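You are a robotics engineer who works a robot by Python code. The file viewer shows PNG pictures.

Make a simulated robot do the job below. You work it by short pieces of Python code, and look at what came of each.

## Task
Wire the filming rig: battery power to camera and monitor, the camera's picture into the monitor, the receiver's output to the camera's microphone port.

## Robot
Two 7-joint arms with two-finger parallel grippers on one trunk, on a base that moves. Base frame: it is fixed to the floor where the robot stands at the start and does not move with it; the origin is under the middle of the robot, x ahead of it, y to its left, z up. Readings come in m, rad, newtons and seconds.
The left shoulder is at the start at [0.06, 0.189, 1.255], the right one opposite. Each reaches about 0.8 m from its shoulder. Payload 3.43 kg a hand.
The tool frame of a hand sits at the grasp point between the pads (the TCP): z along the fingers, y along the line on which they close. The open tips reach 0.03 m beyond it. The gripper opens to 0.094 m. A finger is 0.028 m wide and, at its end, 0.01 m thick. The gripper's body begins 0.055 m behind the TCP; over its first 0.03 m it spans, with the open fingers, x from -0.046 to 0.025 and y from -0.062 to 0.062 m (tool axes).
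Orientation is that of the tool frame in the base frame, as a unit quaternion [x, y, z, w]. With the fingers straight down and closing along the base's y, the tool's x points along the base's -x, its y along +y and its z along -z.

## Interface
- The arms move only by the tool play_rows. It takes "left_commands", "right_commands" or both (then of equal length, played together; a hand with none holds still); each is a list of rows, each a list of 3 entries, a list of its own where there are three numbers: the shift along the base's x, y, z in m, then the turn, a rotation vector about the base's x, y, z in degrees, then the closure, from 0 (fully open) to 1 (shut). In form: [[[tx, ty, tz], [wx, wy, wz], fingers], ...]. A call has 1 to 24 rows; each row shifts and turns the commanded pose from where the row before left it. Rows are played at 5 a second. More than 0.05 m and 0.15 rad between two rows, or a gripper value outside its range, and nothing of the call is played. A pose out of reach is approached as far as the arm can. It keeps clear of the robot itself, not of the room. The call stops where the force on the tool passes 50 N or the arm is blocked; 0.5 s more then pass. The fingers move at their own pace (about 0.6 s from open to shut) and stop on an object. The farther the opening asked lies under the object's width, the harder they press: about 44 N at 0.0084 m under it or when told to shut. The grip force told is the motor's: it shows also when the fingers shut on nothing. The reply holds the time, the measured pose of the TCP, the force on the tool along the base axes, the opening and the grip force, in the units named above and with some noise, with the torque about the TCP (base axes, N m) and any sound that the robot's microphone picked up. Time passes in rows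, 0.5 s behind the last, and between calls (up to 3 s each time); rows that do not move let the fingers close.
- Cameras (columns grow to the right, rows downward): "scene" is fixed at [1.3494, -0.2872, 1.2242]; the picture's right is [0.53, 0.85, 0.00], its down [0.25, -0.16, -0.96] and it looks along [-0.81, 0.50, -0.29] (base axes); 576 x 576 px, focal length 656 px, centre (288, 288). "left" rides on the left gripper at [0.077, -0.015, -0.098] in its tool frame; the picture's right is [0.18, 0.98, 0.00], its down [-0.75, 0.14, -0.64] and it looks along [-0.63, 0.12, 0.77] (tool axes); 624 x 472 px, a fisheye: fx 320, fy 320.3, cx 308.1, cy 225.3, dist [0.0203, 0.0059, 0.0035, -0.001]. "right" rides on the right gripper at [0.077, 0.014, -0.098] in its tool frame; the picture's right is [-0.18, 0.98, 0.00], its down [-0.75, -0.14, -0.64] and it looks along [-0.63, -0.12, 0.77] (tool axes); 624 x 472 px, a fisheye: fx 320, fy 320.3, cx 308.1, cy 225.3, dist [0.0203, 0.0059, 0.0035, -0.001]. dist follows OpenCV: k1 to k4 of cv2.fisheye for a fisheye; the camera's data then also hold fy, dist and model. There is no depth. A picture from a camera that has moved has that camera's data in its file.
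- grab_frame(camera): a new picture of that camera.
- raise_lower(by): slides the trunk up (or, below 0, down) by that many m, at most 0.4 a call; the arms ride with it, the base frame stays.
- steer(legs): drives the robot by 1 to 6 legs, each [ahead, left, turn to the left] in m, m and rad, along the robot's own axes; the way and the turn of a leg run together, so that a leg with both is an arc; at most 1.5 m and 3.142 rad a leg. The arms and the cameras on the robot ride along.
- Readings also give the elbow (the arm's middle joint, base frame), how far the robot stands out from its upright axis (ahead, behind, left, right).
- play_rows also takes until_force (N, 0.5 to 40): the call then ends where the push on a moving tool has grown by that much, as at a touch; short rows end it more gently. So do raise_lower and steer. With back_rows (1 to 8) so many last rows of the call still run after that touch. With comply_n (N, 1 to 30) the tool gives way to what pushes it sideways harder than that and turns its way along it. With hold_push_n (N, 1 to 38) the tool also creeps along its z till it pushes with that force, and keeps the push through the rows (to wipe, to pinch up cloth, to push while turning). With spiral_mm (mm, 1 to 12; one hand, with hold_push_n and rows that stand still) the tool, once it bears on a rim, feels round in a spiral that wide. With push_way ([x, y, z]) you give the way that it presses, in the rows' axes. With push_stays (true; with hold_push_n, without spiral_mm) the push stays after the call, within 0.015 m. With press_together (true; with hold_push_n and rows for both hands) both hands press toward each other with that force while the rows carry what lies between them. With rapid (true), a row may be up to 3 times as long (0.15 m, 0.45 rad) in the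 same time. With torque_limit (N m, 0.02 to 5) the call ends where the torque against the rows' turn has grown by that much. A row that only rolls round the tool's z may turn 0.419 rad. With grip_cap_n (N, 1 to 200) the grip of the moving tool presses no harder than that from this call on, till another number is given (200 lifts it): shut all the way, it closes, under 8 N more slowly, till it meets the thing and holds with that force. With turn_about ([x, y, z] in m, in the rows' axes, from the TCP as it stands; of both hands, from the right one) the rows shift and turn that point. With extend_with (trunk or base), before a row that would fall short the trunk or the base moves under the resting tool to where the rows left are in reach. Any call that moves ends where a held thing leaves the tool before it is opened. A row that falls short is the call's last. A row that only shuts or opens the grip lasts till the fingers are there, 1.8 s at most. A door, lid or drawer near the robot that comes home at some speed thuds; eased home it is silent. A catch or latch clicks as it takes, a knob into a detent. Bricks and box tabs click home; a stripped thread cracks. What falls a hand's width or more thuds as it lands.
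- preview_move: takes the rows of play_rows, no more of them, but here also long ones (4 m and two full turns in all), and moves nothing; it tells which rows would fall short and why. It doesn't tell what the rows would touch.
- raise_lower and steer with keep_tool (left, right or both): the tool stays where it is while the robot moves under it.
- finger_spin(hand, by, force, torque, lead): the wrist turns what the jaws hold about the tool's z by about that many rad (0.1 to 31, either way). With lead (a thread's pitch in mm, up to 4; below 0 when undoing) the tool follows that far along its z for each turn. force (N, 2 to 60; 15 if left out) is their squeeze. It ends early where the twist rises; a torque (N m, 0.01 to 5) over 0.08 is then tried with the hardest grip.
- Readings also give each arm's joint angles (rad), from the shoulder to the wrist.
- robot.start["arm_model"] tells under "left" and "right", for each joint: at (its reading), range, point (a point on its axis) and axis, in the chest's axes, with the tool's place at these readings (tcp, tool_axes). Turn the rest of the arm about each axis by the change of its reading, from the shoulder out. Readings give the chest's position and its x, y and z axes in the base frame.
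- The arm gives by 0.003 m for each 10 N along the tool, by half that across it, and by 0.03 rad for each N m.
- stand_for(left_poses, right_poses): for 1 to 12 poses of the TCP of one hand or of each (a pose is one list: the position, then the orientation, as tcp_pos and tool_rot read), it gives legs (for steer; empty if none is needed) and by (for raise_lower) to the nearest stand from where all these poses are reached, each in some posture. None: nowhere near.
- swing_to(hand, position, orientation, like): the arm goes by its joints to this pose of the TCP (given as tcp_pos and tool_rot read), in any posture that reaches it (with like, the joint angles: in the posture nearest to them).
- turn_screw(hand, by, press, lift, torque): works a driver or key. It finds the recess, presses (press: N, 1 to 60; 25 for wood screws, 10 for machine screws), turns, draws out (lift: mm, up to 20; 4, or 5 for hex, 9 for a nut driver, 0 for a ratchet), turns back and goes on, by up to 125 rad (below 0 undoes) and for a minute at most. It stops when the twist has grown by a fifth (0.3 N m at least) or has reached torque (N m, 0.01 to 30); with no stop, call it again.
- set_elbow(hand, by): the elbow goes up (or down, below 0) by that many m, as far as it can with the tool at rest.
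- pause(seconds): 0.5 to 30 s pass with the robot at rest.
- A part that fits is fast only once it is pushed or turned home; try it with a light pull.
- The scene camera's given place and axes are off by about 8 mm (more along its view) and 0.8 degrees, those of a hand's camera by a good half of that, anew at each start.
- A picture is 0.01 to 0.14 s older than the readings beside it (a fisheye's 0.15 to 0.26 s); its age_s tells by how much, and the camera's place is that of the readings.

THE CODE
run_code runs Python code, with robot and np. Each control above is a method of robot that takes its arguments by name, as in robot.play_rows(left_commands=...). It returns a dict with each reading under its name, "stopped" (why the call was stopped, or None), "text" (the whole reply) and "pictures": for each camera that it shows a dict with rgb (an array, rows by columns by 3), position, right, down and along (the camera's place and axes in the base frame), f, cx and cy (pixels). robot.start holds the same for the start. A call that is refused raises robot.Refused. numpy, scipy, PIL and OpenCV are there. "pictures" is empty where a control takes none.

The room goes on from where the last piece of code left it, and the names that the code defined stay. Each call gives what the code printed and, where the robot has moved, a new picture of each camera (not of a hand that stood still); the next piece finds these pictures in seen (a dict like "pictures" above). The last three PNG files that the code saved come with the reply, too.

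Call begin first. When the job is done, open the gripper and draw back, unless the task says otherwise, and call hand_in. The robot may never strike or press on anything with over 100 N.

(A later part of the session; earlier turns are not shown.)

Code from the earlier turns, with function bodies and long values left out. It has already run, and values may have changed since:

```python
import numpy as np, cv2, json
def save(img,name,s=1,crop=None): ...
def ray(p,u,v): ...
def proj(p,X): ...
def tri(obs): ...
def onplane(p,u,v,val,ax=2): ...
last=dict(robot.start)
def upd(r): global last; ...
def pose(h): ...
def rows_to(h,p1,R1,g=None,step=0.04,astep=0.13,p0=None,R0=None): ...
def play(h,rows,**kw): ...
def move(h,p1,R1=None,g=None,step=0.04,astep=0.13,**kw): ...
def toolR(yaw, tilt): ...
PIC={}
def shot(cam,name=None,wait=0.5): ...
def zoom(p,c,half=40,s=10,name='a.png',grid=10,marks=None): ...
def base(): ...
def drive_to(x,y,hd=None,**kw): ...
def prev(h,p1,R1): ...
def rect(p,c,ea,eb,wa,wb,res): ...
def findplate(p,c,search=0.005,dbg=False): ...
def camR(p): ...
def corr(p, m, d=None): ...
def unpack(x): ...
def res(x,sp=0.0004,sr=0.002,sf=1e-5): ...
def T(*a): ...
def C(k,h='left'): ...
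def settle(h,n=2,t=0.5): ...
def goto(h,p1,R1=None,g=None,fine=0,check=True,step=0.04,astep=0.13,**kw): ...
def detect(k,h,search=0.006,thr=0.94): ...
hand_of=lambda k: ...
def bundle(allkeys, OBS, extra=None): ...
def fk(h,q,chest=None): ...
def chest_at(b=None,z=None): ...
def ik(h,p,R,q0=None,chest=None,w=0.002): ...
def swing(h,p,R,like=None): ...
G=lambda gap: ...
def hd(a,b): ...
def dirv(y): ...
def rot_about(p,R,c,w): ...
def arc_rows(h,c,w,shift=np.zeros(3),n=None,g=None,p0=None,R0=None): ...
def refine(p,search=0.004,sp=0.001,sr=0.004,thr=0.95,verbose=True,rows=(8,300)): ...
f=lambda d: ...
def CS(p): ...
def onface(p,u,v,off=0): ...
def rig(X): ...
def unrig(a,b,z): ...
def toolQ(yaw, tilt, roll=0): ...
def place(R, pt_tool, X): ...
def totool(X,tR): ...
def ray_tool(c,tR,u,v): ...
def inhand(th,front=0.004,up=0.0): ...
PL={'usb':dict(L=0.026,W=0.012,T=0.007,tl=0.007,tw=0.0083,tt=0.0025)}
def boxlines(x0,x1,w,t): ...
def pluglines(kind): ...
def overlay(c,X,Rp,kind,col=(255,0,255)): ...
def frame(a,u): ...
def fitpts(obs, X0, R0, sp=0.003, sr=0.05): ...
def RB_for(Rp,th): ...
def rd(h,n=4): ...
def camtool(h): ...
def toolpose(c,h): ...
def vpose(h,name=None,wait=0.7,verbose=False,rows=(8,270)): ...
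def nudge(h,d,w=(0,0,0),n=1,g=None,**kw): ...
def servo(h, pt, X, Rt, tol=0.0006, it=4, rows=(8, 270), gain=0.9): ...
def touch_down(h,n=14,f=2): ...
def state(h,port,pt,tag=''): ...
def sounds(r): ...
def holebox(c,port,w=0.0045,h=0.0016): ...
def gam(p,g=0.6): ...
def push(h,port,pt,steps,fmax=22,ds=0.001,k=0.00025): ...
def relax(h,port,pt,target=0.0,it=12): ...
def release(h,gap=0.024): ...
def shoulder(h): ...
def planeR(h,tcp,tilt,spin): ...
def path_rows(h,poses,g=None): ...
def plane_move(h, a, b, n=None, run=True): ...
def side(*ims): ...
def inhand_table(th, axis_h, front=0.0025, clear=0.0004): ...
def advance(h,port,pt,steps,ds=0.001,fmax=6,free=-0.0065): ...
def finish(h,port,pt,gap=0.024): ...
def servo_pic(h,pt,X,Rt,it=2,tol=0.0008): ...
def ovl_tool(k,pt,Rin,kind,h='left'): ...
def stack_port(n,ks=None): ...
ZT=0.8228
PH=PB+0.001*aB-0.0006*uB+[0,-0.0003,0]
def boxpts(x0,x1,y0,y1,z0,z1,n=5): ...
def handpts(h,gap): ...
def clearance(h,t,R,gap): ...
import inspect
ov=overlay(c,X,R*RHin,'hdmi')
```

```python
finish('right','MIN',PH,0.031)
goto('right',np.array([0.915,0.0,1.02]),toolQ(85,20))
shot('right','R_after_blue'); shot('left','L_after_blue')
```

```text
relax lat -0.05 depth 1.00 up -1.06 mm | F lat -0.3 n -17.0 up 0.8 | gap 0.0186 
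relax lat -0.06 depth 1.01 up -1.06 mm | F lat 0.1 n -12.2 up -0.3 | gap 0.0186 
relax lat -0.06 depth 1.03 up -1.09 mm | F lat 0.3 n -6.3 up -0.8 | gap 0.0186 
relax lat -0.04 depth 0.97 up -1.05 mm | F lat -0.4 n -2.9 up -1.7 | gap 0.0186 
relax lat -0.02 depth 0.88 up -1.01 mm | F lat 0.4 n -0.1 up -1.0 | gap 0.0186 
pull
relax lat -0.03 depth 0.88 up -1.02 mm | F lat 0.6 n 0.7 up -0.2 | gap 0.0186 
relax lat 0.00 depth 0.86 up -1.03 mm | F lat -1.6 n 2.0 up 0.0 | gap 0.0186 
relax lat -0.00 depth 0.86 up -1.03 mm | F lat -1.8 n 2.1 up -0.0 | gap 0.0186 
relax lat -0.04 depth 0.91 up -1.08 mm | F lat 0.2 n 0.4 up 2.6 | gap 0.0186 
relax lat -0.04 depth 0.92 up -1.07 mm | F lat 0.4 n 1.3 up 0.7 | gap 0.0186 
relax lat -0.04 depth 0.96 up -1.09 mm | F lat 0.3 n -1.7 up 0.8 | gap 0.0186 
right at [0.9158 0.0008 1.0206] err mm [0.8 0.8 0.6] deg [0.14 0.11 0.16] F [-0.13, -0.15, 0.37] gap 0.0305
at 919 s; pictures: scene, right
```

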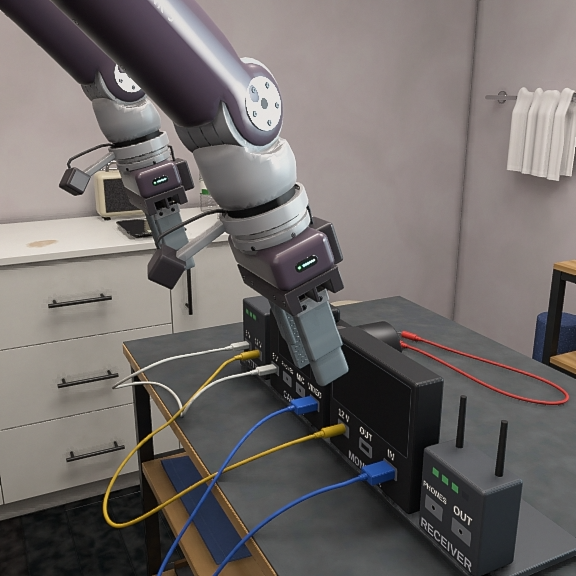

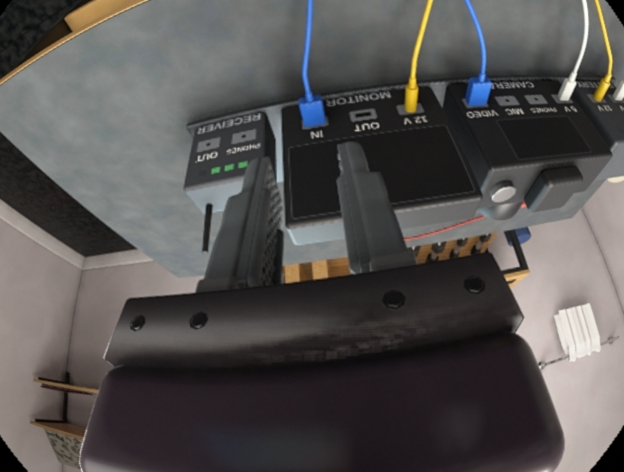

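```python
print(base(), last['stands out'], last['chest position'])
goto('right',unrig(0.40,-0.17,1.05),toolQ(100,-10))
goto('left',unrig(0.05,-0.15,1.05),toolQ(75,-5))
shot('right','R_loop'); shot('left','L_loop')
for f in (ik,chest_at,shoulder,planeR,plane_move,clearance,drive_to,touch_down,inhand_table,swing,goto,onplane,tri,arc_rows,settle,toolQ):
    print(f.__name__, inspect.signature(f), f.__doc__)
```

```text
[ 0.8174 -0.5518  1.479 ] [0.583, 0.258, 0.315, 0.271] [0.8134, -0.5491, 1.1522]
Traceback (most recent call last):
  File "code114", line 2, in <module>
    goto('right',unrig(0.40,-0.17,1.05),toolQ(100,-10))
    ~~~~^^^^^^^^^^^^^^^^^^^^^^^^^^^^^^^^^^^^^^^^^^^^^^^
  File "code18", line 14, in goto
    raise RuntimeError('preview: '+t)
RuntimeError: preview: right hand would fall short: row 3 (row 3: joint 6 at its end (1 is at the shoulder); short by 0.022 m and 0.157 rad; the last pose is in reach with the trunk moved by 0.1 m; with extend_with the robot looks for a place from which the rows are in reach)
at 919 s; pictures: scene
```

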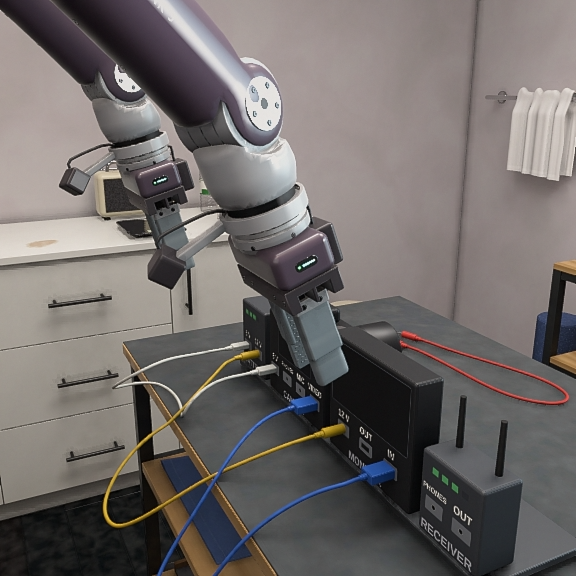

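```python
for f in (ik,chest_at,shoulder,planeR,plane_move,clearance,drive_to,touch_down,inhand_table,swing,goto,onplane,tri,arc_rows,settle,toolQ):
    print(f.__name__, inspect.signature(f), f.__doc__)
r=robot.raise_lower(by=0.12); upd(r)
goto('right',unrig(0.40,-0.22,1.10),toolQ(95,10))
shot('right','R_loop'); shot('left','L_loop')
```

```text
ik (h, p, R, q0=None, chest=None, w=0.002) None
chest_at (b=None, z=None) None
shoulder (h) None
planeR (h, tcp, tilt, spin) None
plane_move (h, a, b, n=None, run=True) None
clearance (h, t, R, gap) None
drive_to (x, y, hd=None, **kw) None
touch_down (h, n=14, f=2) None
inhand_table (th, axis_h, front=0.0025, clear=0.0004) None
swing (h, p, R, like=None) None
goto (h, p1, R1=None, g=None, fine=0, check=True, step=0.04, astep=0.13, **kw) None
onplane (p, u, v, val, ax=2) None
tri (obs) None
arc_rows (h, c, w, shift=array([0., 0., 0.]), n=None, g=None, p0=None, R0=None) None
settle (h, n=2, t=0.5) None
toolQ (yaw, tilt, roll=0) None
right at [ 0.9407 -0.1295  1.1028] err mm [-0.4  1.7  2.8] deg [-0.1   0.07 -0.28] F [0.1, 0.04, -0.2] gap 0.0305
at 924 s; pictures: scene, right, left
```

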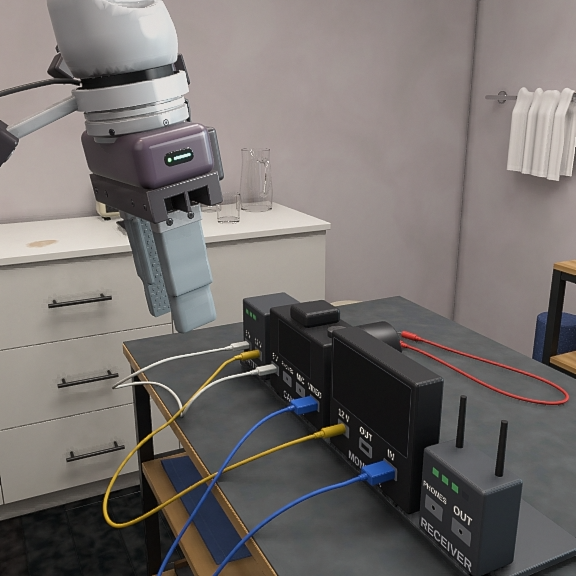

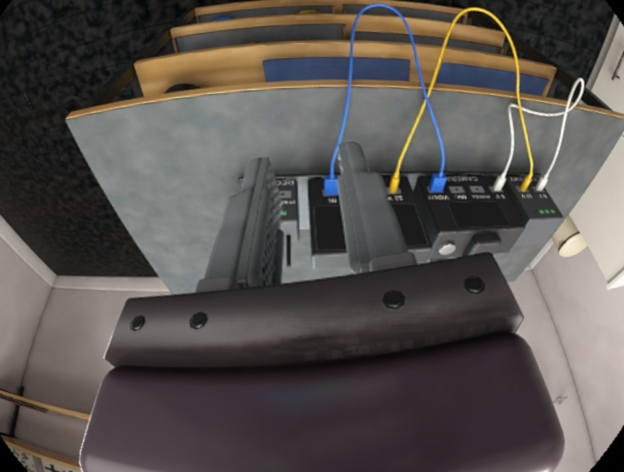

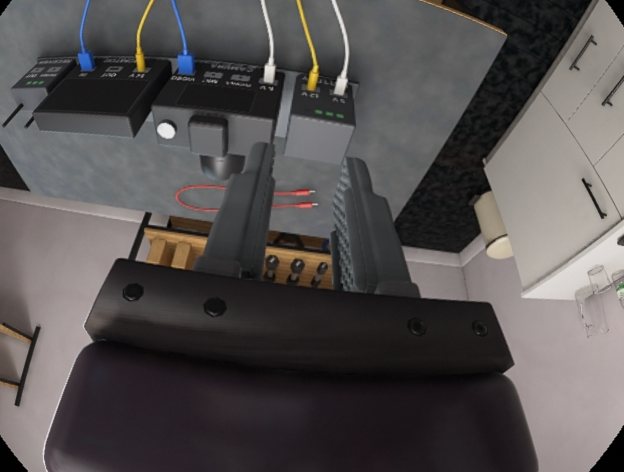

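```python
cR=C('R_loop'); cL=C('L_loop'); cS=CS(seen['scene'])
print('yellow apex',tri([(cR,470,8),(cS,112,524)]))
for z in (0.65,0.7,0.75):
    print('blue',z,rig(onplane(cR,378,5,z)),'yellow',rig(onplane(cR,470,8,z)))
for uv in [(67,117),(624,118)]:
    print('corner',rig(onplane(cR,*uv,ZT)))
for uv in [(506,38),(393,228),(200,212)]:
    print('cornerL',rig(onplane(cL,*uv,ZT)))
for uv in [(310,192),(312,205),(177,197)]:
    print('red',rig(onplane(cL,*uv,ZT+0.005)))
am=robot.start['arm_model']
for j in am['left']['joints'] if 'joints' in am['left'] else am['left']:
    print(j)
print(chest_at(-0.405,1.2))
print(ik('left',unrig(0.05,-0.05,0.95),toolQ(85,20)))
```

```text
yellow apex (array([ 0.6969, -0.1309,  0.743 ]), [0.0016, 0.0016])
blue 0.65 [ 0.2696 -0.2129  0.65  ] yellow [ 0.1056 -0.2273  0.65  ]
blue 0.7 [ 0.2819 -0.2223  0.7   ] yellow [ 0.133  -0.2354  0.7   ]
blue 0.75 [ 0.2942 -0.2318  0.75  ] yellow [ 0.1605 -0.2435  0.75  ]
corner [ 0.7418 -0.1432  0.8228]
corner [-0.1855 -0.1419  0.8228]
cornerL [-0.2088 -0.1341  0.8228]
cornerL [-0.2184  0.3407  0.8228]
cornerL [0.2276 0.3882 0.8228]
red [-0.0071  0.2568  0.8278]
red [-0.0187  0.2967  0.8278]
red [0.2744 0.3361 0.8278]
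at
range
point
axis
slides
tcp
tool_axes
Traceback (most recent call last):
  File "code116", line 14, in <module>
    print(chest_at(-0.405,1.2))
          ~~~~~~~~^^^^^^^^^^^^
  File "code21", line 6, in chest_at
    return (np.array([b[0],b[1],z]),Rot.from_euler('z',b[2]).as_matrix())
                      ~^^^
TypeError: 'float' object is not subscriptable
at 924 s; pictures: none, as the robot has not moved
```

```python
print(np.round(am['left']['range'],2).tolist()); print(np.round(am['right']['range'],2).tolist())
print(np.round(am['left']['point'],3).tolist(), am['left']['tcp'])
print(ik('left',unrig(0.05,-0.05,0.95),toolQ(85,20)))
print(PL)
print(inhand_table(20,0.005,0.0045))
```

```text
[[-2.25, 2.25], [-0.31, 2.71], [-0.45, 1.66], [0.03, 2.57], [-2.86, 2.86], [-2.01, 0.96], [-3.0, 3.0]]
[[-2.25, 2.25], [-0.31, 2.71], [-0.45, 1.66], [0.03, 2.57], [-2.86, 2.86], [-2.01, 0.96], [-3.0, 3.0]]
[[0.059, 0.188, -0.099], [0.059, 0.188, 0.001], [0.115, 0.214, 0.146], [0.227, 0.267, 0.252], [0.307, 0.305, 0.221], [0.432, 0.364, 0.1], [0.432, 0.364, 0.03]] [0.4326, 0.3642, -0.1046]
(array([ 0.1601,  0.9854,  0.4289,  1.1453,  0.2241,  0.2421, -0.3636]), 1.0773386656643376e-05)
{'usb': {'L': 0.026, 'W': 0.0125, 'T': 0.0072, 'tl': 0.007, 'tw': 0.0083, 'tt': 0.0025}, 'barrel': {'L': 0.026, 'D': 0.011, 'tl': 0.0095, 'td': 0.0055}, 'hdmi': {'L': 0.026, 'W': 0.02, 'T': 0.0105, 'tl': 0.009, 'tw': 0.014, 'tt': 0.0045}}
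(array([-0.0165,  0.    ,  0.0334]), array([-0.9397,  0.    ,  0.342 ]), array([-0.342 ,  0.    , -0.9397]))
at 924 s; pictures: none, as the robot has not moved
```

```python
import itertools,time
def best(h,p,R,bs,zs,seeds):
    out=[]
    for b_ in bs:
        for z in zs:
            for q0 in seeds:
                q,e=ik(h,p,R,q0=np.array(q0),chest=chest_at(b_,z))
                out.append((e,np.round(rig(np.array([b_[0],b_[1],0]))[:2],3),z,np.round(q,2)))
    out.sort(key=lambda x:x[0]); return out
def stand(a,b,h=85): 
    X=unrig(a,b,0); return np.array([X[0],X[1],np.radians(h)])
seeds=[[0,1.3,0.3,0.4,0,0.9,1.5],[0,1.3,0.3,0.4,2.5,-1.2,-1.0],[0,1.3,0.3,0.4,-2.5,-1.2,-1.0],[0,1.3,1.3,0.4,1.5,-1.2,0]]
t0=time.time()
for name,(a,b) in dict(near=(0.0,0.255),far=(-0.012,0.295)).items():
    for tilt,roll in [(20,0),(20,-10),(20,-15),(0,-10),(0,-15),(0,-20)]:
        R=toolQ(193,tilt,roll); 
        pt,_,_=inhand_table(tilt,0.005,0.0045)
        p=place(R,pt,unrig(a,b,ZT+0.005))
        w=p-0.205*R.as_matrix()[:,2]
        o=best('left',p,R,[stand(rig(w)[0]+0.189,-0.405)],[1.05,1.12,1.2],seeds)[0]
        print(name,tilt,roll,'wrist',rig(w).round(3),'err %.4f'%o[0],o[1:],round(time.time()-t0))
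```

```text
near 20 0 wrist [0.092 0.285 1.046] err 0.0260 (array([ 0.281, -0.405]), 1.05, array([ 0.  ,  1.58, -0.21,  0.34,  2.81, -1.46, -1.23])) 1
near 20 -10 wrist [0.104 0.249 1.043] err 0.0009 (array([ 0.293, -0.405]), 1.05, array([ 0.  ,  1.56, -0.17,  0.33,  2.75, -1.38, -1.16])) 3
near 20 -15 wrist [0.11  0.231 1.039] err 0.0000 (array([ 0.299, -0.405]), 1.05, array([ 0.  ,  1.2 ,  0.29,  0.39,  2.69, -1.17, -1.05])) 4
near 0 -10 wrist [0.03  0.223 1.052] err 0.0000 (array([ 0.219, -0.405]), 1.12, array([ 0.  ,  1.27,  0.24,  0.52, -0.06,  0.94,  1.92])) 6
near 0 -15 wrist [0.036 0.205 1.048] err 0.0000 (array([ 0.225, -0.405]), 1.2, array([ 0.  ,  1.38,  0.37,  0.39, -0.12,  0.75,  1.96])) 7
near 0 -20 wrist [0.042 0.187 1.042] err 0.0000 (array([ 0.231, -0.405]), 1.2, array([ 0.  ,  1.26,  0.52,  0.46, -0.19,  0.58,  2.03])) 8
far 20 0 wrist [0.08  0.325 1.046] err 0.0540 (array([ 0.269, -0.405]), 1.05, array([ 0.  ,  1.58, -0.22,  0.34,  2.8 , -1.36, -1.23])) 10
far 20 -10 wrist [0.092 0.289 1.043] err 0.0288 (array([ 0.281, -0.405]), 1.05, array([ 0.  ,  1.59, -0.21,  0.34,  2.75, -1.28, -1.16])) 11
far 20 -15 wrist [0.098 0.271 1.039] err 0.0166 (array([ 0.287, -0.405]), 1.05, array([ 0.  ,  1.59, -0.21,  0.34,  2.71, -1.25, -1.12])) 13
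far 0 -10 wrist [0.018 0.263 1.052] err 0.0178 (array([ 0.207, -0.405]), 1.12, array([ 0.  ,  1.57, -0.21,  0.61, -0.06,  0.94,  1.91])) 15
far 0 -15 wrist [0.024 0.245 1.048] err 0.0036 (array([ 0.213, -0.405]), 1.12, array([ 0.  ,  1.59, -0.2 ,  0.55, -0.1 ,  0.94,  1.93])) 16
far 0 -20 wrist [0.03  0.227 1.042] err 0.0000 (array([ 0.219, -0.405]), 1.12, array([ 0.  ,  1.33,  0.29,  0.37, -0.14,  0.83,  1.96])) 18
at 924 s; pictures: none, as the robot has not moved
```

```python
bs=rig(np.array([*base()[:2],0])); print(bs)
goto('right',unrig(bs[0]+0.25,bs[1]+0.40,1.20),toolQ(85,35))
goto('left',unrig(bs[0]-0.189,bs[1]+0.55,1.17),toolQ(85,38))
X=unrig(0.465,-0.60,0); drive_to(X[0],X[1],85)
print(base(),rig(np.array([*base()[:2],0])))
```

```text
[ 0.3132 -0.6497  0.    ]
right at [ 1.1013 -0.1781  1.1986] err mm [ 0.1 -3.1 -1.4] deg [-0.01 -0.1   0.21] F [-0.15, -0.08, -0.11] gap 0.0305
left at [0.6774 0.0127 1.1706] err mm [0.6 0.2 0.6] deg [-0.08 -0.03  0.36] F [-0.01, 0.44, 0.33] gap 0.0307
base [ 0.9704 -0.5174  1.475 ] 84.5 None [0.579, 0.262, 0.257, 0.301]
[ 0.9704 -0.5174  1.475 ] [ 0.4626 -0.6022  0.    ]
at 930 s; pictures: scene, right, left
```

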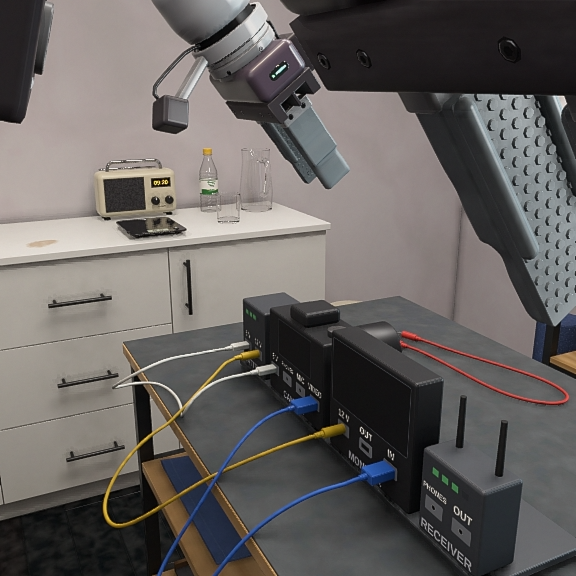

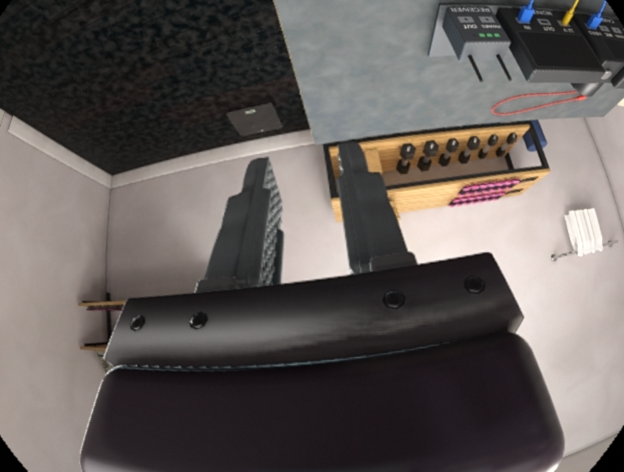

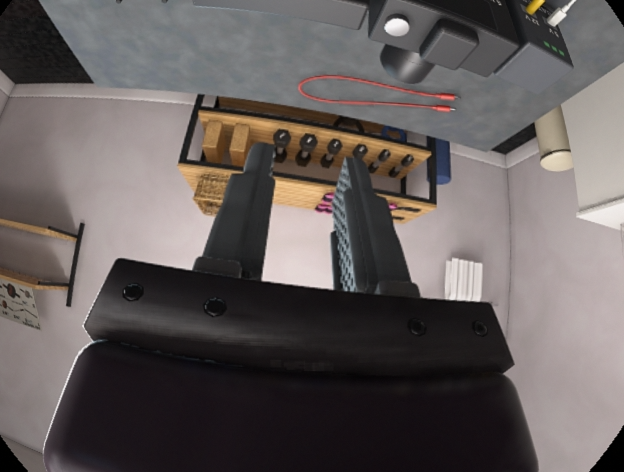

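```python
bs=rig(np.array([*base()[:2],0]))
goto('right',unrig(bs[0]+0.17,bs[1]+0.40,1.22),toolQ(85,35))
X=unrig(0.465,-0.408,0); drive_to(X[0],X[1],85)
print(base(),rig(np.array([*base()[:2],0])), last['right_elbow'], last['chest position'])
goto('left',unrig(0.275,0.22,1.10),toolQ(85,35))
t,R,cL=vpose('left','L_red1') if False else (None,None,None)
shot('left','L_red1')
```

```text
right at [ 1.1728 -0.1342  1.2214] err mm [-1.7 -0.5  1.4] deg [ 0.45 -0.13 -0.05] F [0.22, -0.2, 0.06] gap 0.0305
base [ 0.9883 -0.3222  1.475 ] 84.5 None [0.578, 0.261, 0.255, 0.264]
[ 0.9883 -0.3222  1.475 ] [ 0.4635 -0.4061  0.    ] [1.1826, -0.2558, 1.5845] [0.9891, -0.3228, 1.263]
left at [0.8546 0.3187 1.0995] err mm [-0.2  0.8 -0.5] deg [ 0.17 -0.19 -0.07] F [-0.08, 0.22, -0.03] gap 0.0307
at 938 s; pictures: scene, right, left
```

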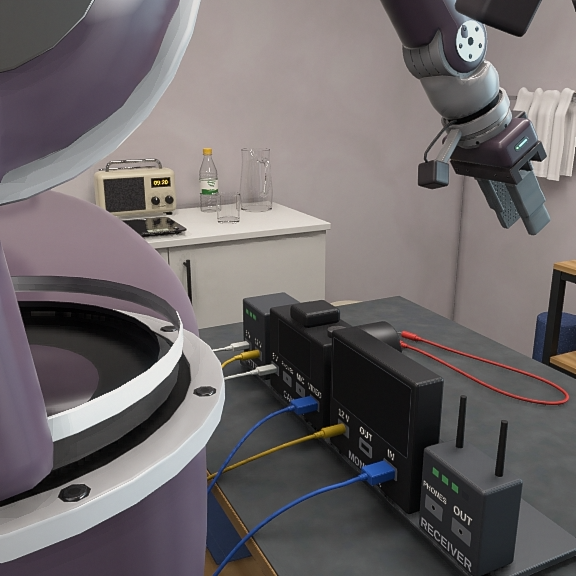

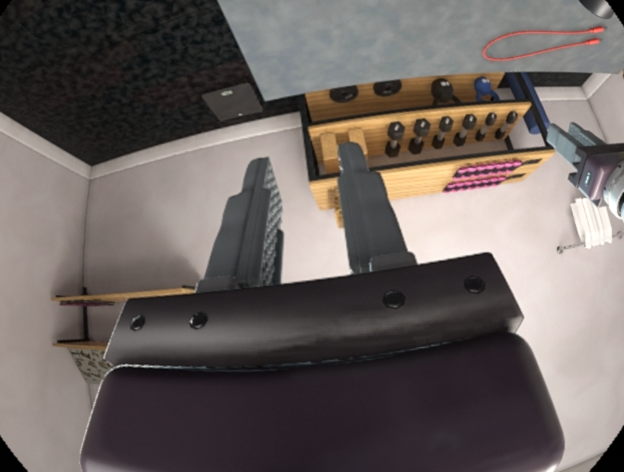

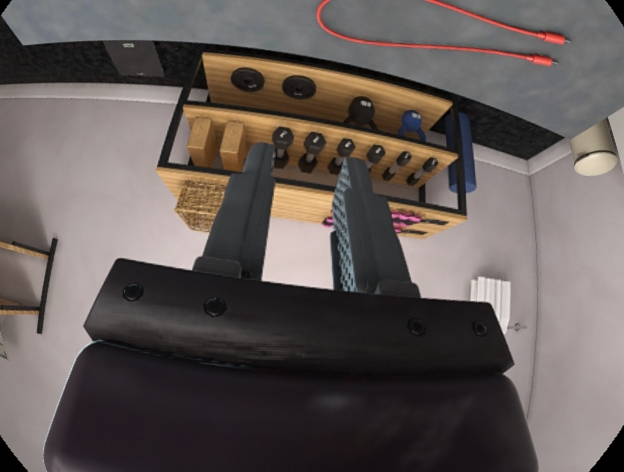

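```python
goto('left',unrig(0.275,0.28,0.97),toolQ(85,38))
settle('left')
shot('left','L_red2')
import cv2
def redmask(rgb):
    f=rgb.astype(float); return (f[...,0]>1.7*f[...,1])&(f[...,0]>1.7*f[...,2])&(f[...,0]>90)
def redpts(key,z,box=None):
    c=C(key); m=redmask(PIC[key]['rgb']); vs,us=np.nonzero(m)
    if box is not None:
        k=(us>=box[0])&(us<=box[2])&(vs>=box[1])&(vs<=box[3]); us,vs=us[k],vs[k]
    return np.array([rig(onplane(c,u,v,z)) for u,v in zip(us,vs)])
P1=redpts('L_red1',ZT+0.002,(250,0,624,90)); P2=redpts('L_red2',ZT+0.002,(200,0,624,160))
def plot(Ps,name='top.png',a0=-0.08,b0=0.2,s=2000,W=800,H=400):
    im=np.full((H,W,3),255,np.uint8)
    for a in np.arange(np.ceil(a0*50)/50,a0+W/s,0.02):
        x=int((a-a0)*s); cv2.line(im,(x,0),(x,H),(225,225,225),1); cv2.putText(im,'%.2f'%a,(x-14,12),0,0.35,(0,0,0))
    for b in np.arange(np.ceil(b0*50)/50,b0+H/s,0.02):
        y=H-int((b-b0)*s); cv2.line(im,(0,y),(W,y),(225,225,225),1); cv2.putText(im,'%.2f'%b,(0,y),0,0.35,(0,0,0))
    for P,col in zip(Ps,[(255,0,0),(0,0,255),(0,160,0)]):
        for p in P: cv2.circle(im,(int((p[0]-a0)*s),H-int((p[1]-b0)*s)),1,col,-1)
    from PIL import Image; Image.fromarray(im).save(name)
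plot([P1,P2]); print(last['left_joint angles'],last['chest position'])
```

```text
left at [0.861  0.3784 0.97  ] err mm [1.  0.7 0. ] deg [-0.26  0.06  0.13] F [0.46, 0.18, 0.29] gap 0.0307
[0.007, 1.093, 0.33, 1.045, 0.08, 0.014, -0.082] [0.9906, -0.322, 1.2613]
at 941 s; pictures: scene, left, top.png
```

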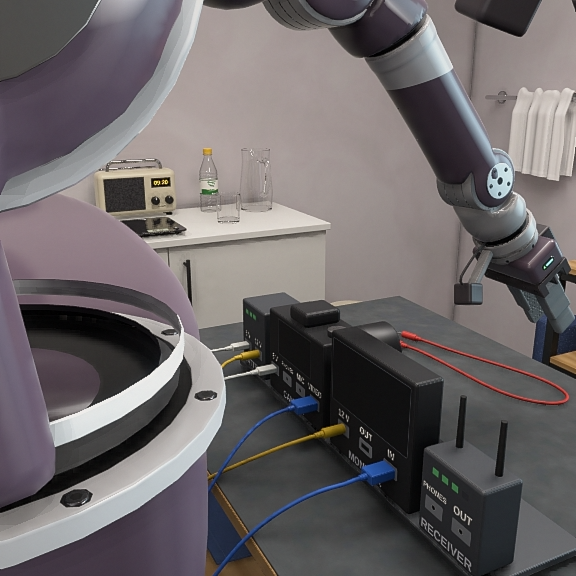

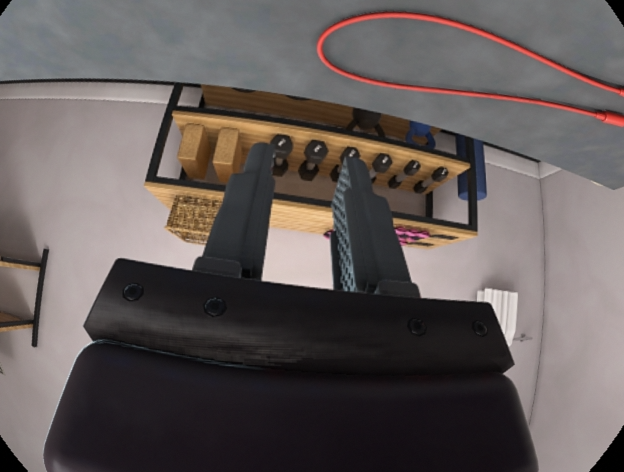

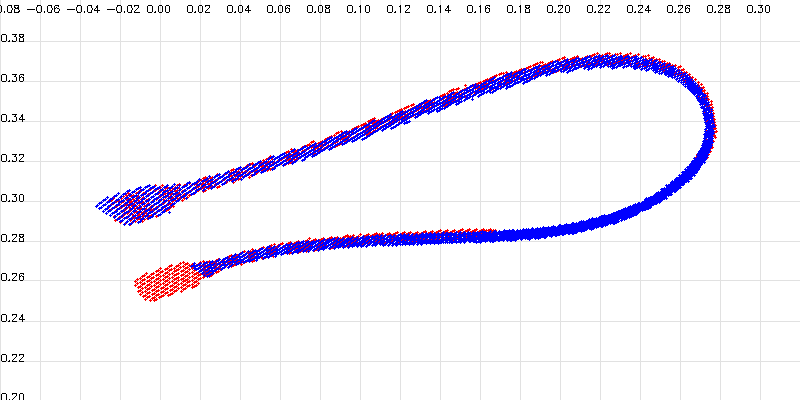

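```python
nudge('left',np.array([0,0,0.04]))
r=robot.raise_lower(by=-0.09); upd(r); print(r['stopped'], pose('left')[0], last['chest position'])
RA=toolQ(85,38)
pA=unrig(0.2755-0.001,0.325,ZT+0.0276+0.015)
goto('left',pA,RA,g=G(0.022),fine=1)
settle('left')
shot('left','L_red3')
P3=redpts('L_red3',ZT+0.002,(200,0,624,200)); plot([P2,P3])
print(last['left_joint angles'],last['chest position'],rig(pose('left')[0]))
```

```text
None [0.8612 0.3756 0.9228] [0.9897, -0.3215, 1.174]
left at [0.8637 0.4241 0.8648] err mm [ 0.3  1.5 -0.6] deg [-0.15  0.    0.03] F [0.09, 0.0, -0.23] gap 0.0216
[0.01, 1.375, 0.152, 0.749, 0.024, 0.204, -0.028] [0.9888, -0.3208, 1.1731] [0.2747 0.3265 0.8648]
at 949 s; pictures: scene, right, left, top.png
```

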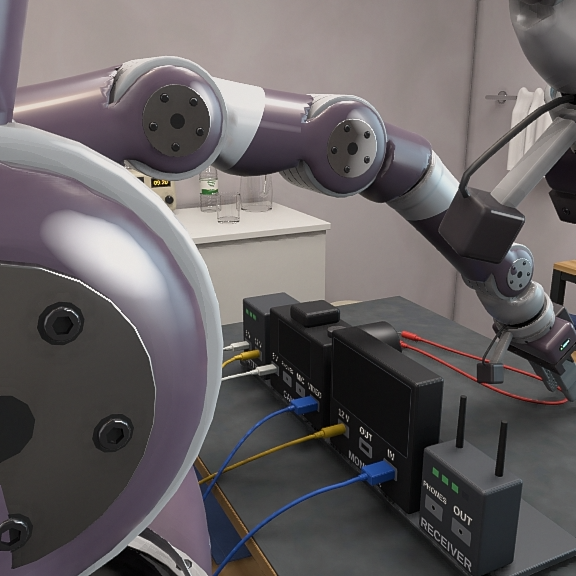

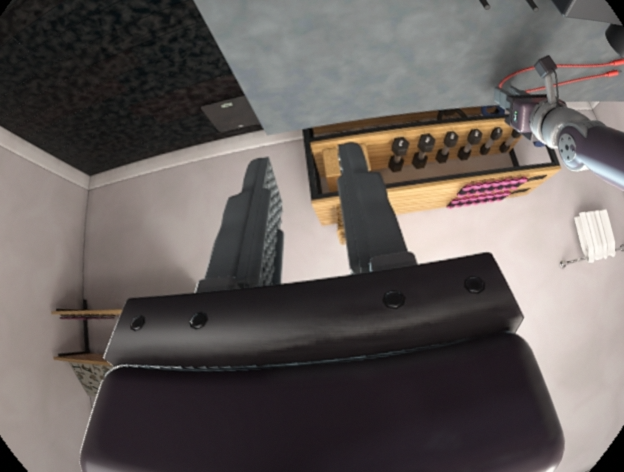

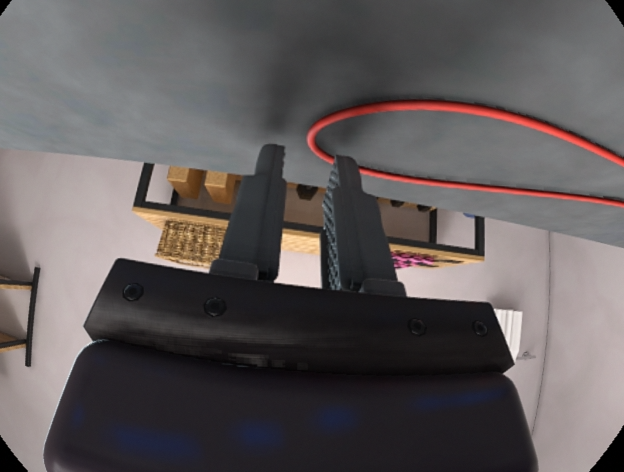

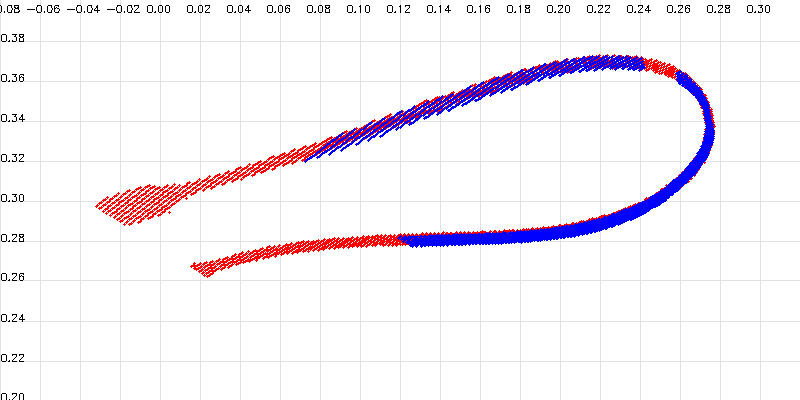

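```python
touch_down('left',n=20)
print(rig(pose('left')[0]))
nudge('left',np.array([0,0,0.0004]))
print(G(0.010),G(0.001),G(0.0))
nudge('left',np.zeros(3),g=G(0.010))
r=play('left',[[[0,0,0],[0,0,0],G(0.0005)]]*4)
print(last['left_finger_gap'],last['left_grip_force'],last['left_force'])
shot('left','L_red4'); zoom(PIC['L_red4'],(305,150),half=50,s=8,name='a.png')
```

```text
STOPPED: stopped in row 20 (left hand): the force on the tool changed by as much as was asked; the commanded pose now lies on the row's line, as far along as the tool got
down at [0.8621 0.4244 0.853 ] [0.35, 0.15, 1.16]
[0.273  0.3263 0.8524]
0.8937300743889479 0.9893730074388948 1.0
0.0013 44.4 [-1.2, 0.8, 1.0]
at 957 s; pictures: scene, left, a.png
```

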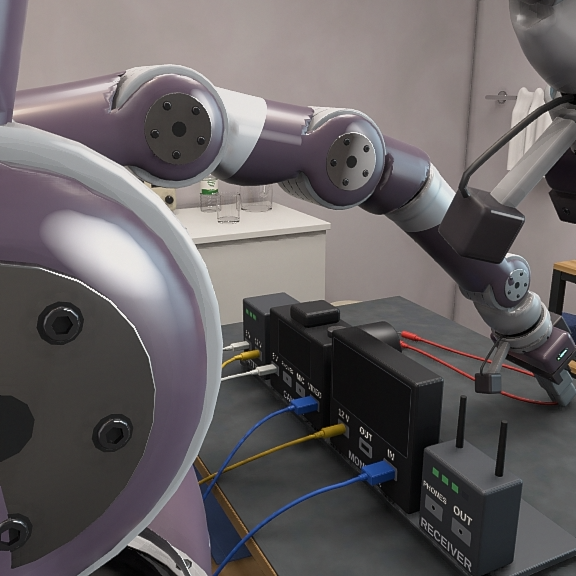

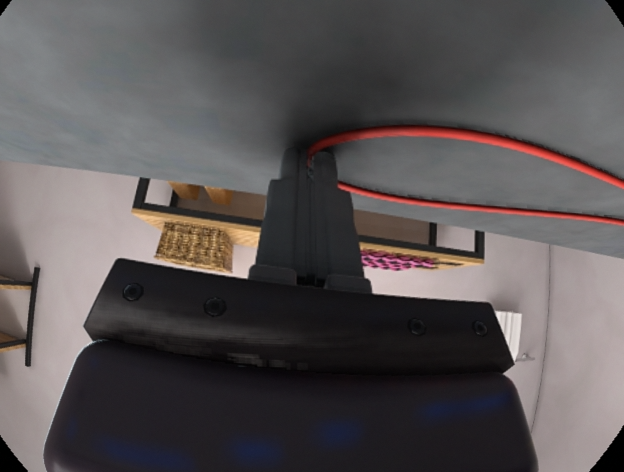

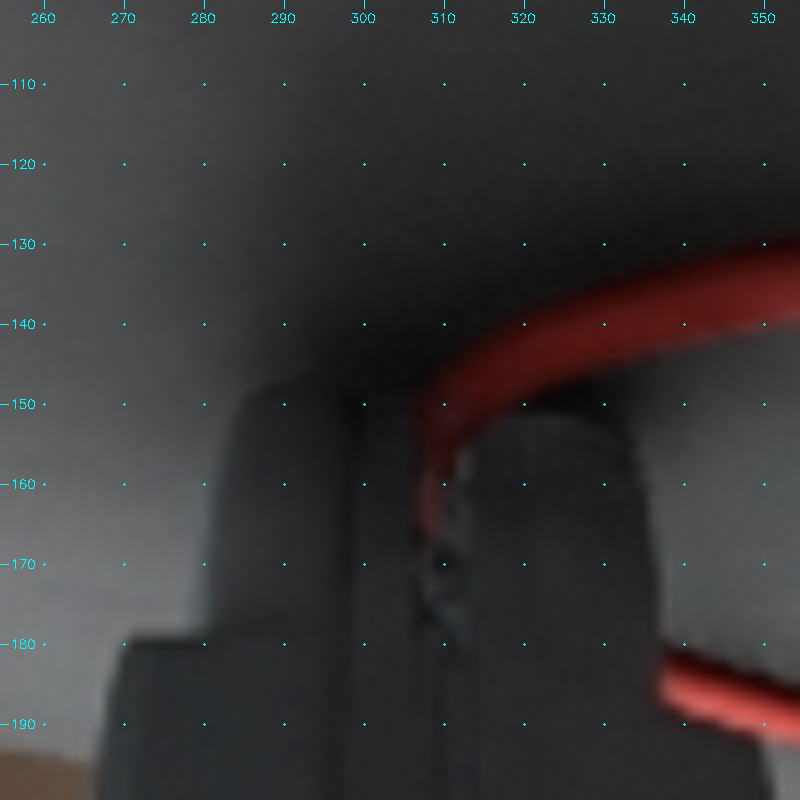

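```python
nudge('left',np.array([0,0,0.04]),n=5)
settle('left')
print(last['left_finger_gap'],last['left_force'])
shot('left','L_red5'); zoom(PIC['L_red5'],(305,150),half=50,s=8,name='a.png')
```

```text
0.0012 [0.4, -0.1, 0.4]
at 960 s; pictures: scene, left, a.png
```

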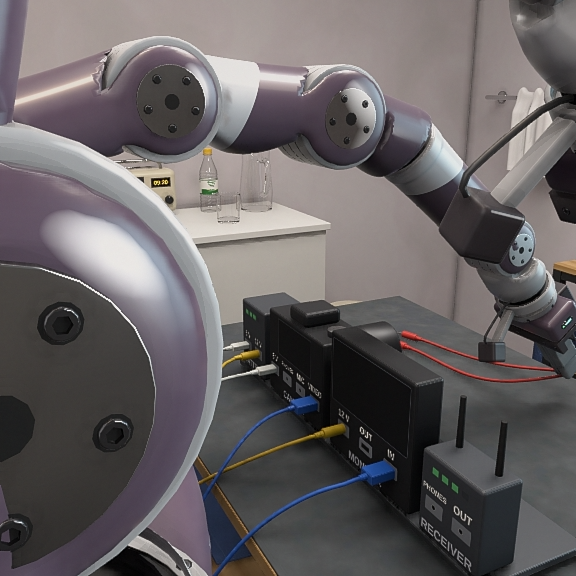

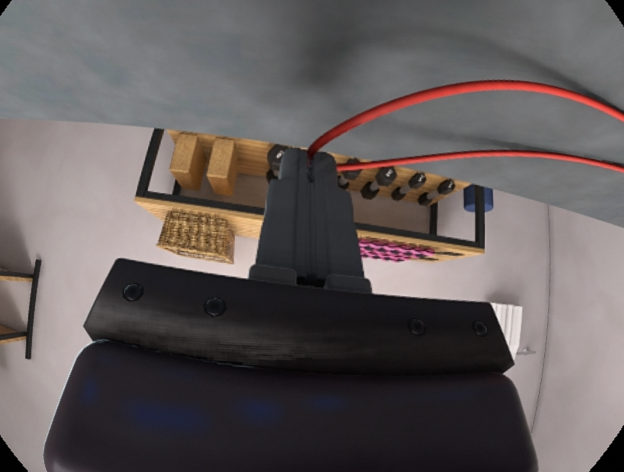

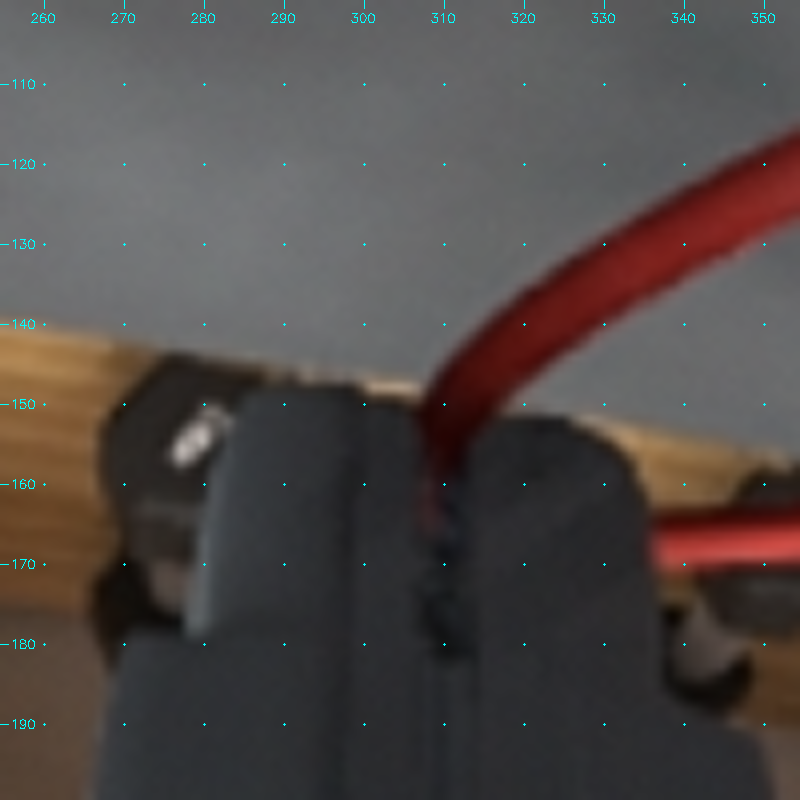

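```python
goto('left',unrig(0.27,0.30,0.97),RA,step=0.015)
r=robot.raise_lower(by=0.21); upd(r); print(r['stopped'], rig(pose('left')[0]), last['chest position'],last['left_finger_gap'])
goto('left',unrig(0.29,0.27,1.26),RA,step=0.012)
r=robot.pause(seconds=2); upd(r)
print(last['left_finger_gap'],last['left_force'])
```

```text
left at [0.8567 0.3993 0.9691] err mm [-0.   1.2 -0.9] deg [-0.03  0.41 -0.43] F [0.13, 0.14, -0.07] gap 0.0008
None [0.271  0.3009 1.18  ] [0.9894, -0.3196, 1.3816] 0.0008
left at [0.8736 0.366  1.2593] err mm [-0.5 -0.5 -0.7] deg [-0.12 -0.25  0.03] F [-0.15, 0.22, -0.46] gap 0.0007
0.0007 [-0.4, -0.7, -0.4]
at 971 s; pictures: scene, right, left
```

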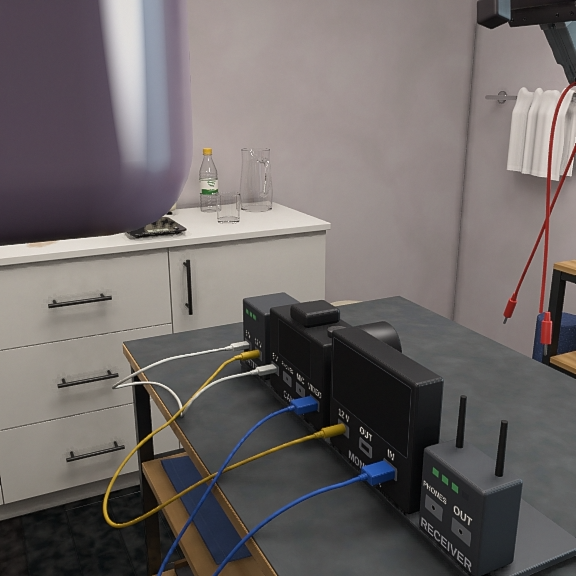

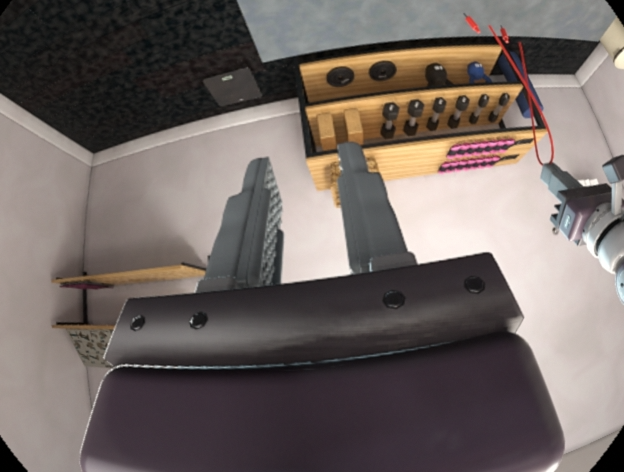

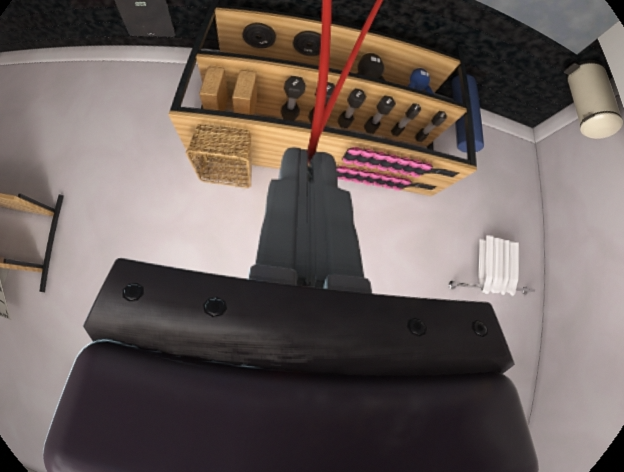

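```python
shot('scene','S_h1'); shot('right','R_h1'); shot('left','L_h1')
print(robot.pause(seconds=0.5)['left_finger_gap'])
shot('scene','S_h2'); shot('right','R_h2')
a=zoom(PIC['S_h1'],(525,310),half=50,s=6,name='a.png'); b=zoom(PIC['R_h1'],(495,45),half=45,s=8,name='b.png'); zoom(PIC['R_h2'],(495,45),half=45,s=8,name='c.png')
```

```text
0.0007
at 979 s; pictures: scene, a.png, b.png, c.png
```

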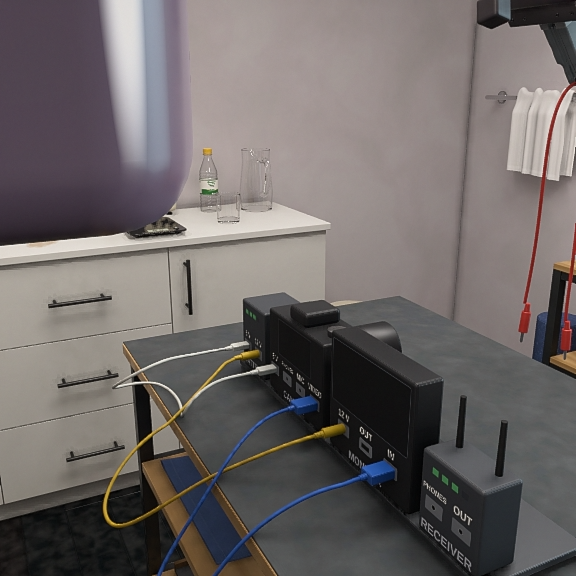

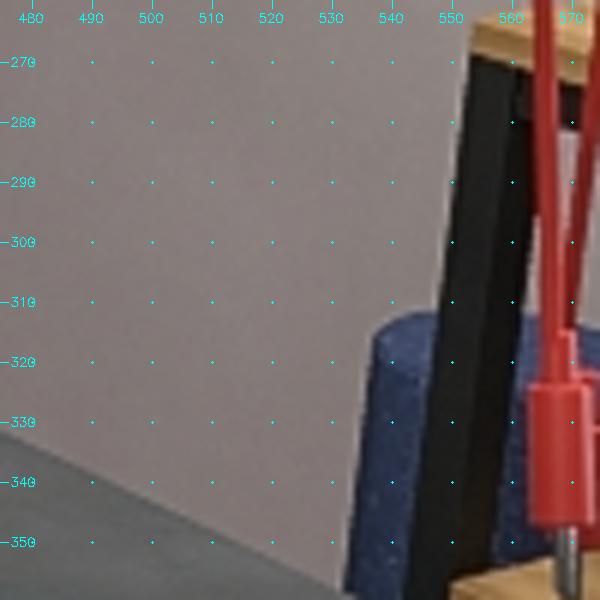

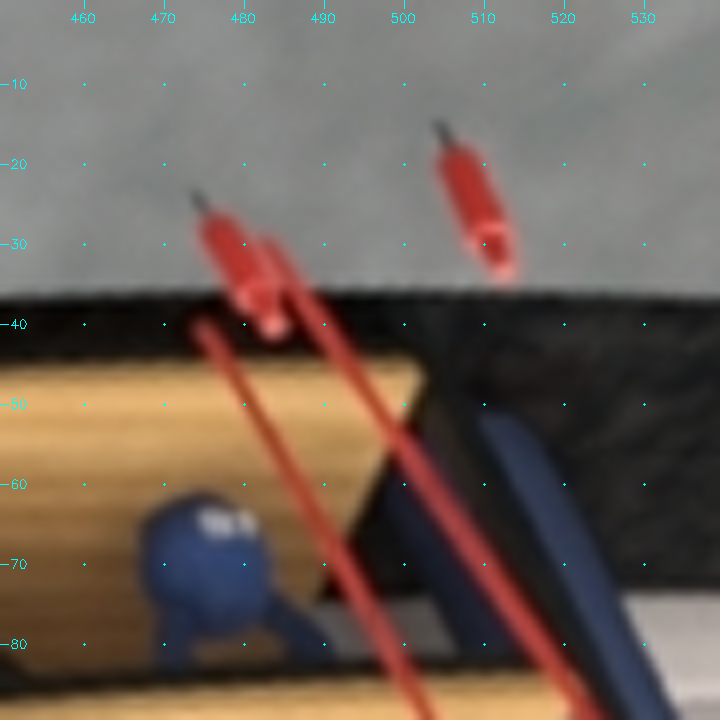

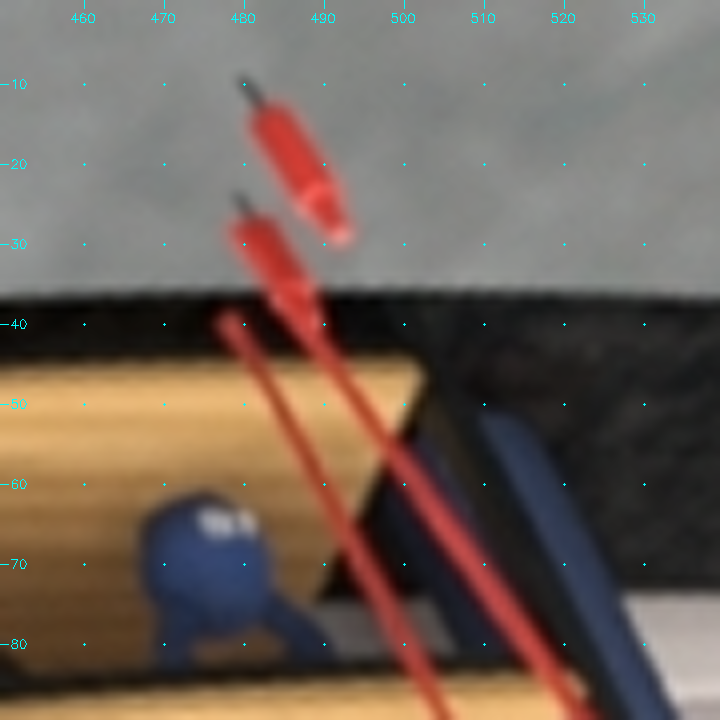

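```python
print(rig(pose('right')[0]))
def can(h,p,R):
    q0=np.array(last[h+'_joint angles']); q,e=ik(h,p,R,q0=q0); return np.round(q,2),round(e,4)
print(can('right',unrig(0.86,-0.06,1.17),toolQ(135,5)))
for (b,z) in [(0.2,1.26),(0.15,1.2),(0.0,1.12),(-0.1,0.98),(-0.15,0.87)]:
    print(b,z,can('left',unrig(0.635,b,z),toolQ(10,38)))
```

```text
[ 0.6328 -0.0124  1.3409]
(array([ 0.66,  0.67, -0.04,  2.14,  0.24,  0.38, -1.76]), 0.0)
0.2 1.26 (array([-0.42,  1.09,  0.05,  0.81,  0.68,  0.85, -1.25]), 0.0001)
0.15 1.2 (array([-0.46,  0.93,  0.25,  1.08,  0.92,  0.61, -1.54]), 0.0)
0.0 1.12 (array([-0.64,  0.63,  0.67,  1.45,  1.94,  0.42, -2.53]), 0.0001)
-0.1 0.98 (array([-0.83,  0.98,  0.74,  1.43, -0.47, -0.67, -0.01]), 0.0)
-0.15 0.87 (array([-0.96,  1.37,  0.72,  1.15, -0.31, -0.75, -0.05]), 0.0)
at 979 s; pictures: none, as the robot has not moved
```

```python
goto('right',unrig(0.86,-0.04,1.30),toolQ(130,12))
goto('left',unrig(0.45,0.22,1.26),toolQ(50,38),step=0.012,astep=0.05)
goto('left',unrig(0.625,0.17,1.25),toolQ(10,38),step=0.010,astep=0.05)
print(last['left_joint angles'],last['left_finger_gap'],last['right_elbow'])
goto('right',unrig(0.88,-0.03,1.14),toolQ(135,8))
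r=robot.pause(seconds=8); upd(r)
shot('right','R_h3')
```

```text
Traceback (most recent call last):
  File "code128", line 1, in <module>
    goto('right',unrig(0.86,-0.04,1.30),toolQ(130,12))
    ~~~~^^^^^^^^^^^^^^^^^^^^^^^^^^^^^^^^^^^^^^^^^^^^^^
  File "code18", line 14, in goto
    raise RuntimeError('preview: '+t)
RuntimeError: preview: right hand would fall short: row 1, 2, 3, 4, 5 (row 1: joint 4 at its end (1 is at the shoulder); short by 0.042 m and 0.157 rad; another posture of the arm reaches the last pose; with extend_with the robot looks for a place from which the rows are in reach)
at 983 s; pictures: scene
```

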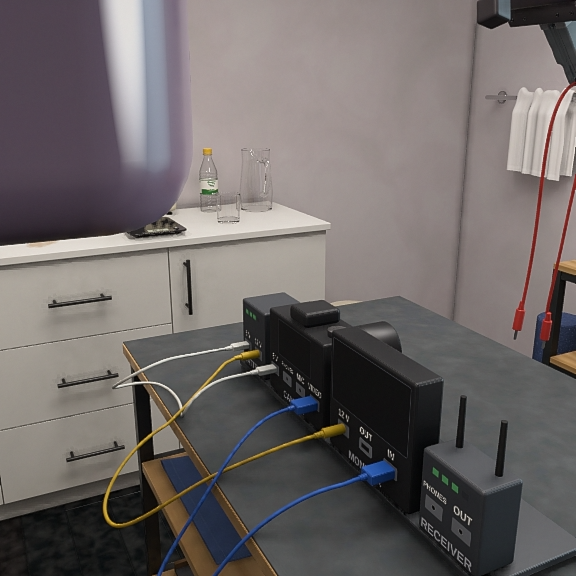

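```python
print(last['right_joint angles'])
goto('right',unrig(0.75,0.08,1.28),toolQ(90,35))
goto('right',unrig(0.90,0.02,1.16),toolQ(130,12))
print(last['right_joint angles'],rig(np.array(last['right_elbow'])))
goto('left',unrig(0.45,0.22,1.26),toolQ(50,38),step=0.012,astep=0.05)
goto('left',unrig(0.625,0.17,1.25),toolQ(10,38),step=0.010,astep=0.05)
print(last['left_joint angles'],last['left_finger_gap'],last['right_elbow'])
r=robot.pause(seconds=8); upd(r)
shot('right','R_h3'); save(PIC['R_h3']['rgb'],'a.png') if False else None
from PIL import Image
Image.fromarray(PIC['R_h3']['rgb']).save('a.png')
```

```text
[-0.108, 0.031, -0.126, 2.581, 2.145, -0.073, -2.061]
right at [1.3147 0.1401 1.2829] err mm [-1.1  2.8  2.9] deg [-0.03 -0.05 -0.1 ] F [0.19, -0.28, -0.29] gap 0.0305
right at [1.4612 0.0648 1.1567] err mm [ 1.1  0.3 -3.3] deg [-0.17  0.49  0.07] F [0.08, -0.18, -0.37] gap 0.0305
[0.684, 0.92, -0.155, 1.817, 0.394, 0.579, -1.806] [ 0.8206 -0.1466  1.5676]
left at [1.0254 0.3041 1.2622] err mm [-3.7  1.3  2.2] deg [-0.14 -0.05 -0.11] F [0.09, -0.41, -0.24] gap 0.0004
left at [1.1996 0.2336 1.2488] err mm [ 0.5 -4.2 -1.2] deg [ 0.18 -0.31  0.12] F [-0.17, -0.11, -0.26] gap 0.0
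[-0.435, 0.78, 0.471, 0.827, 0.766, 0.745, -1.363] 0.0 [1.3679, -0.0965, 1.571]
at 1011 s; pictures: scene, right, left, a.png
```

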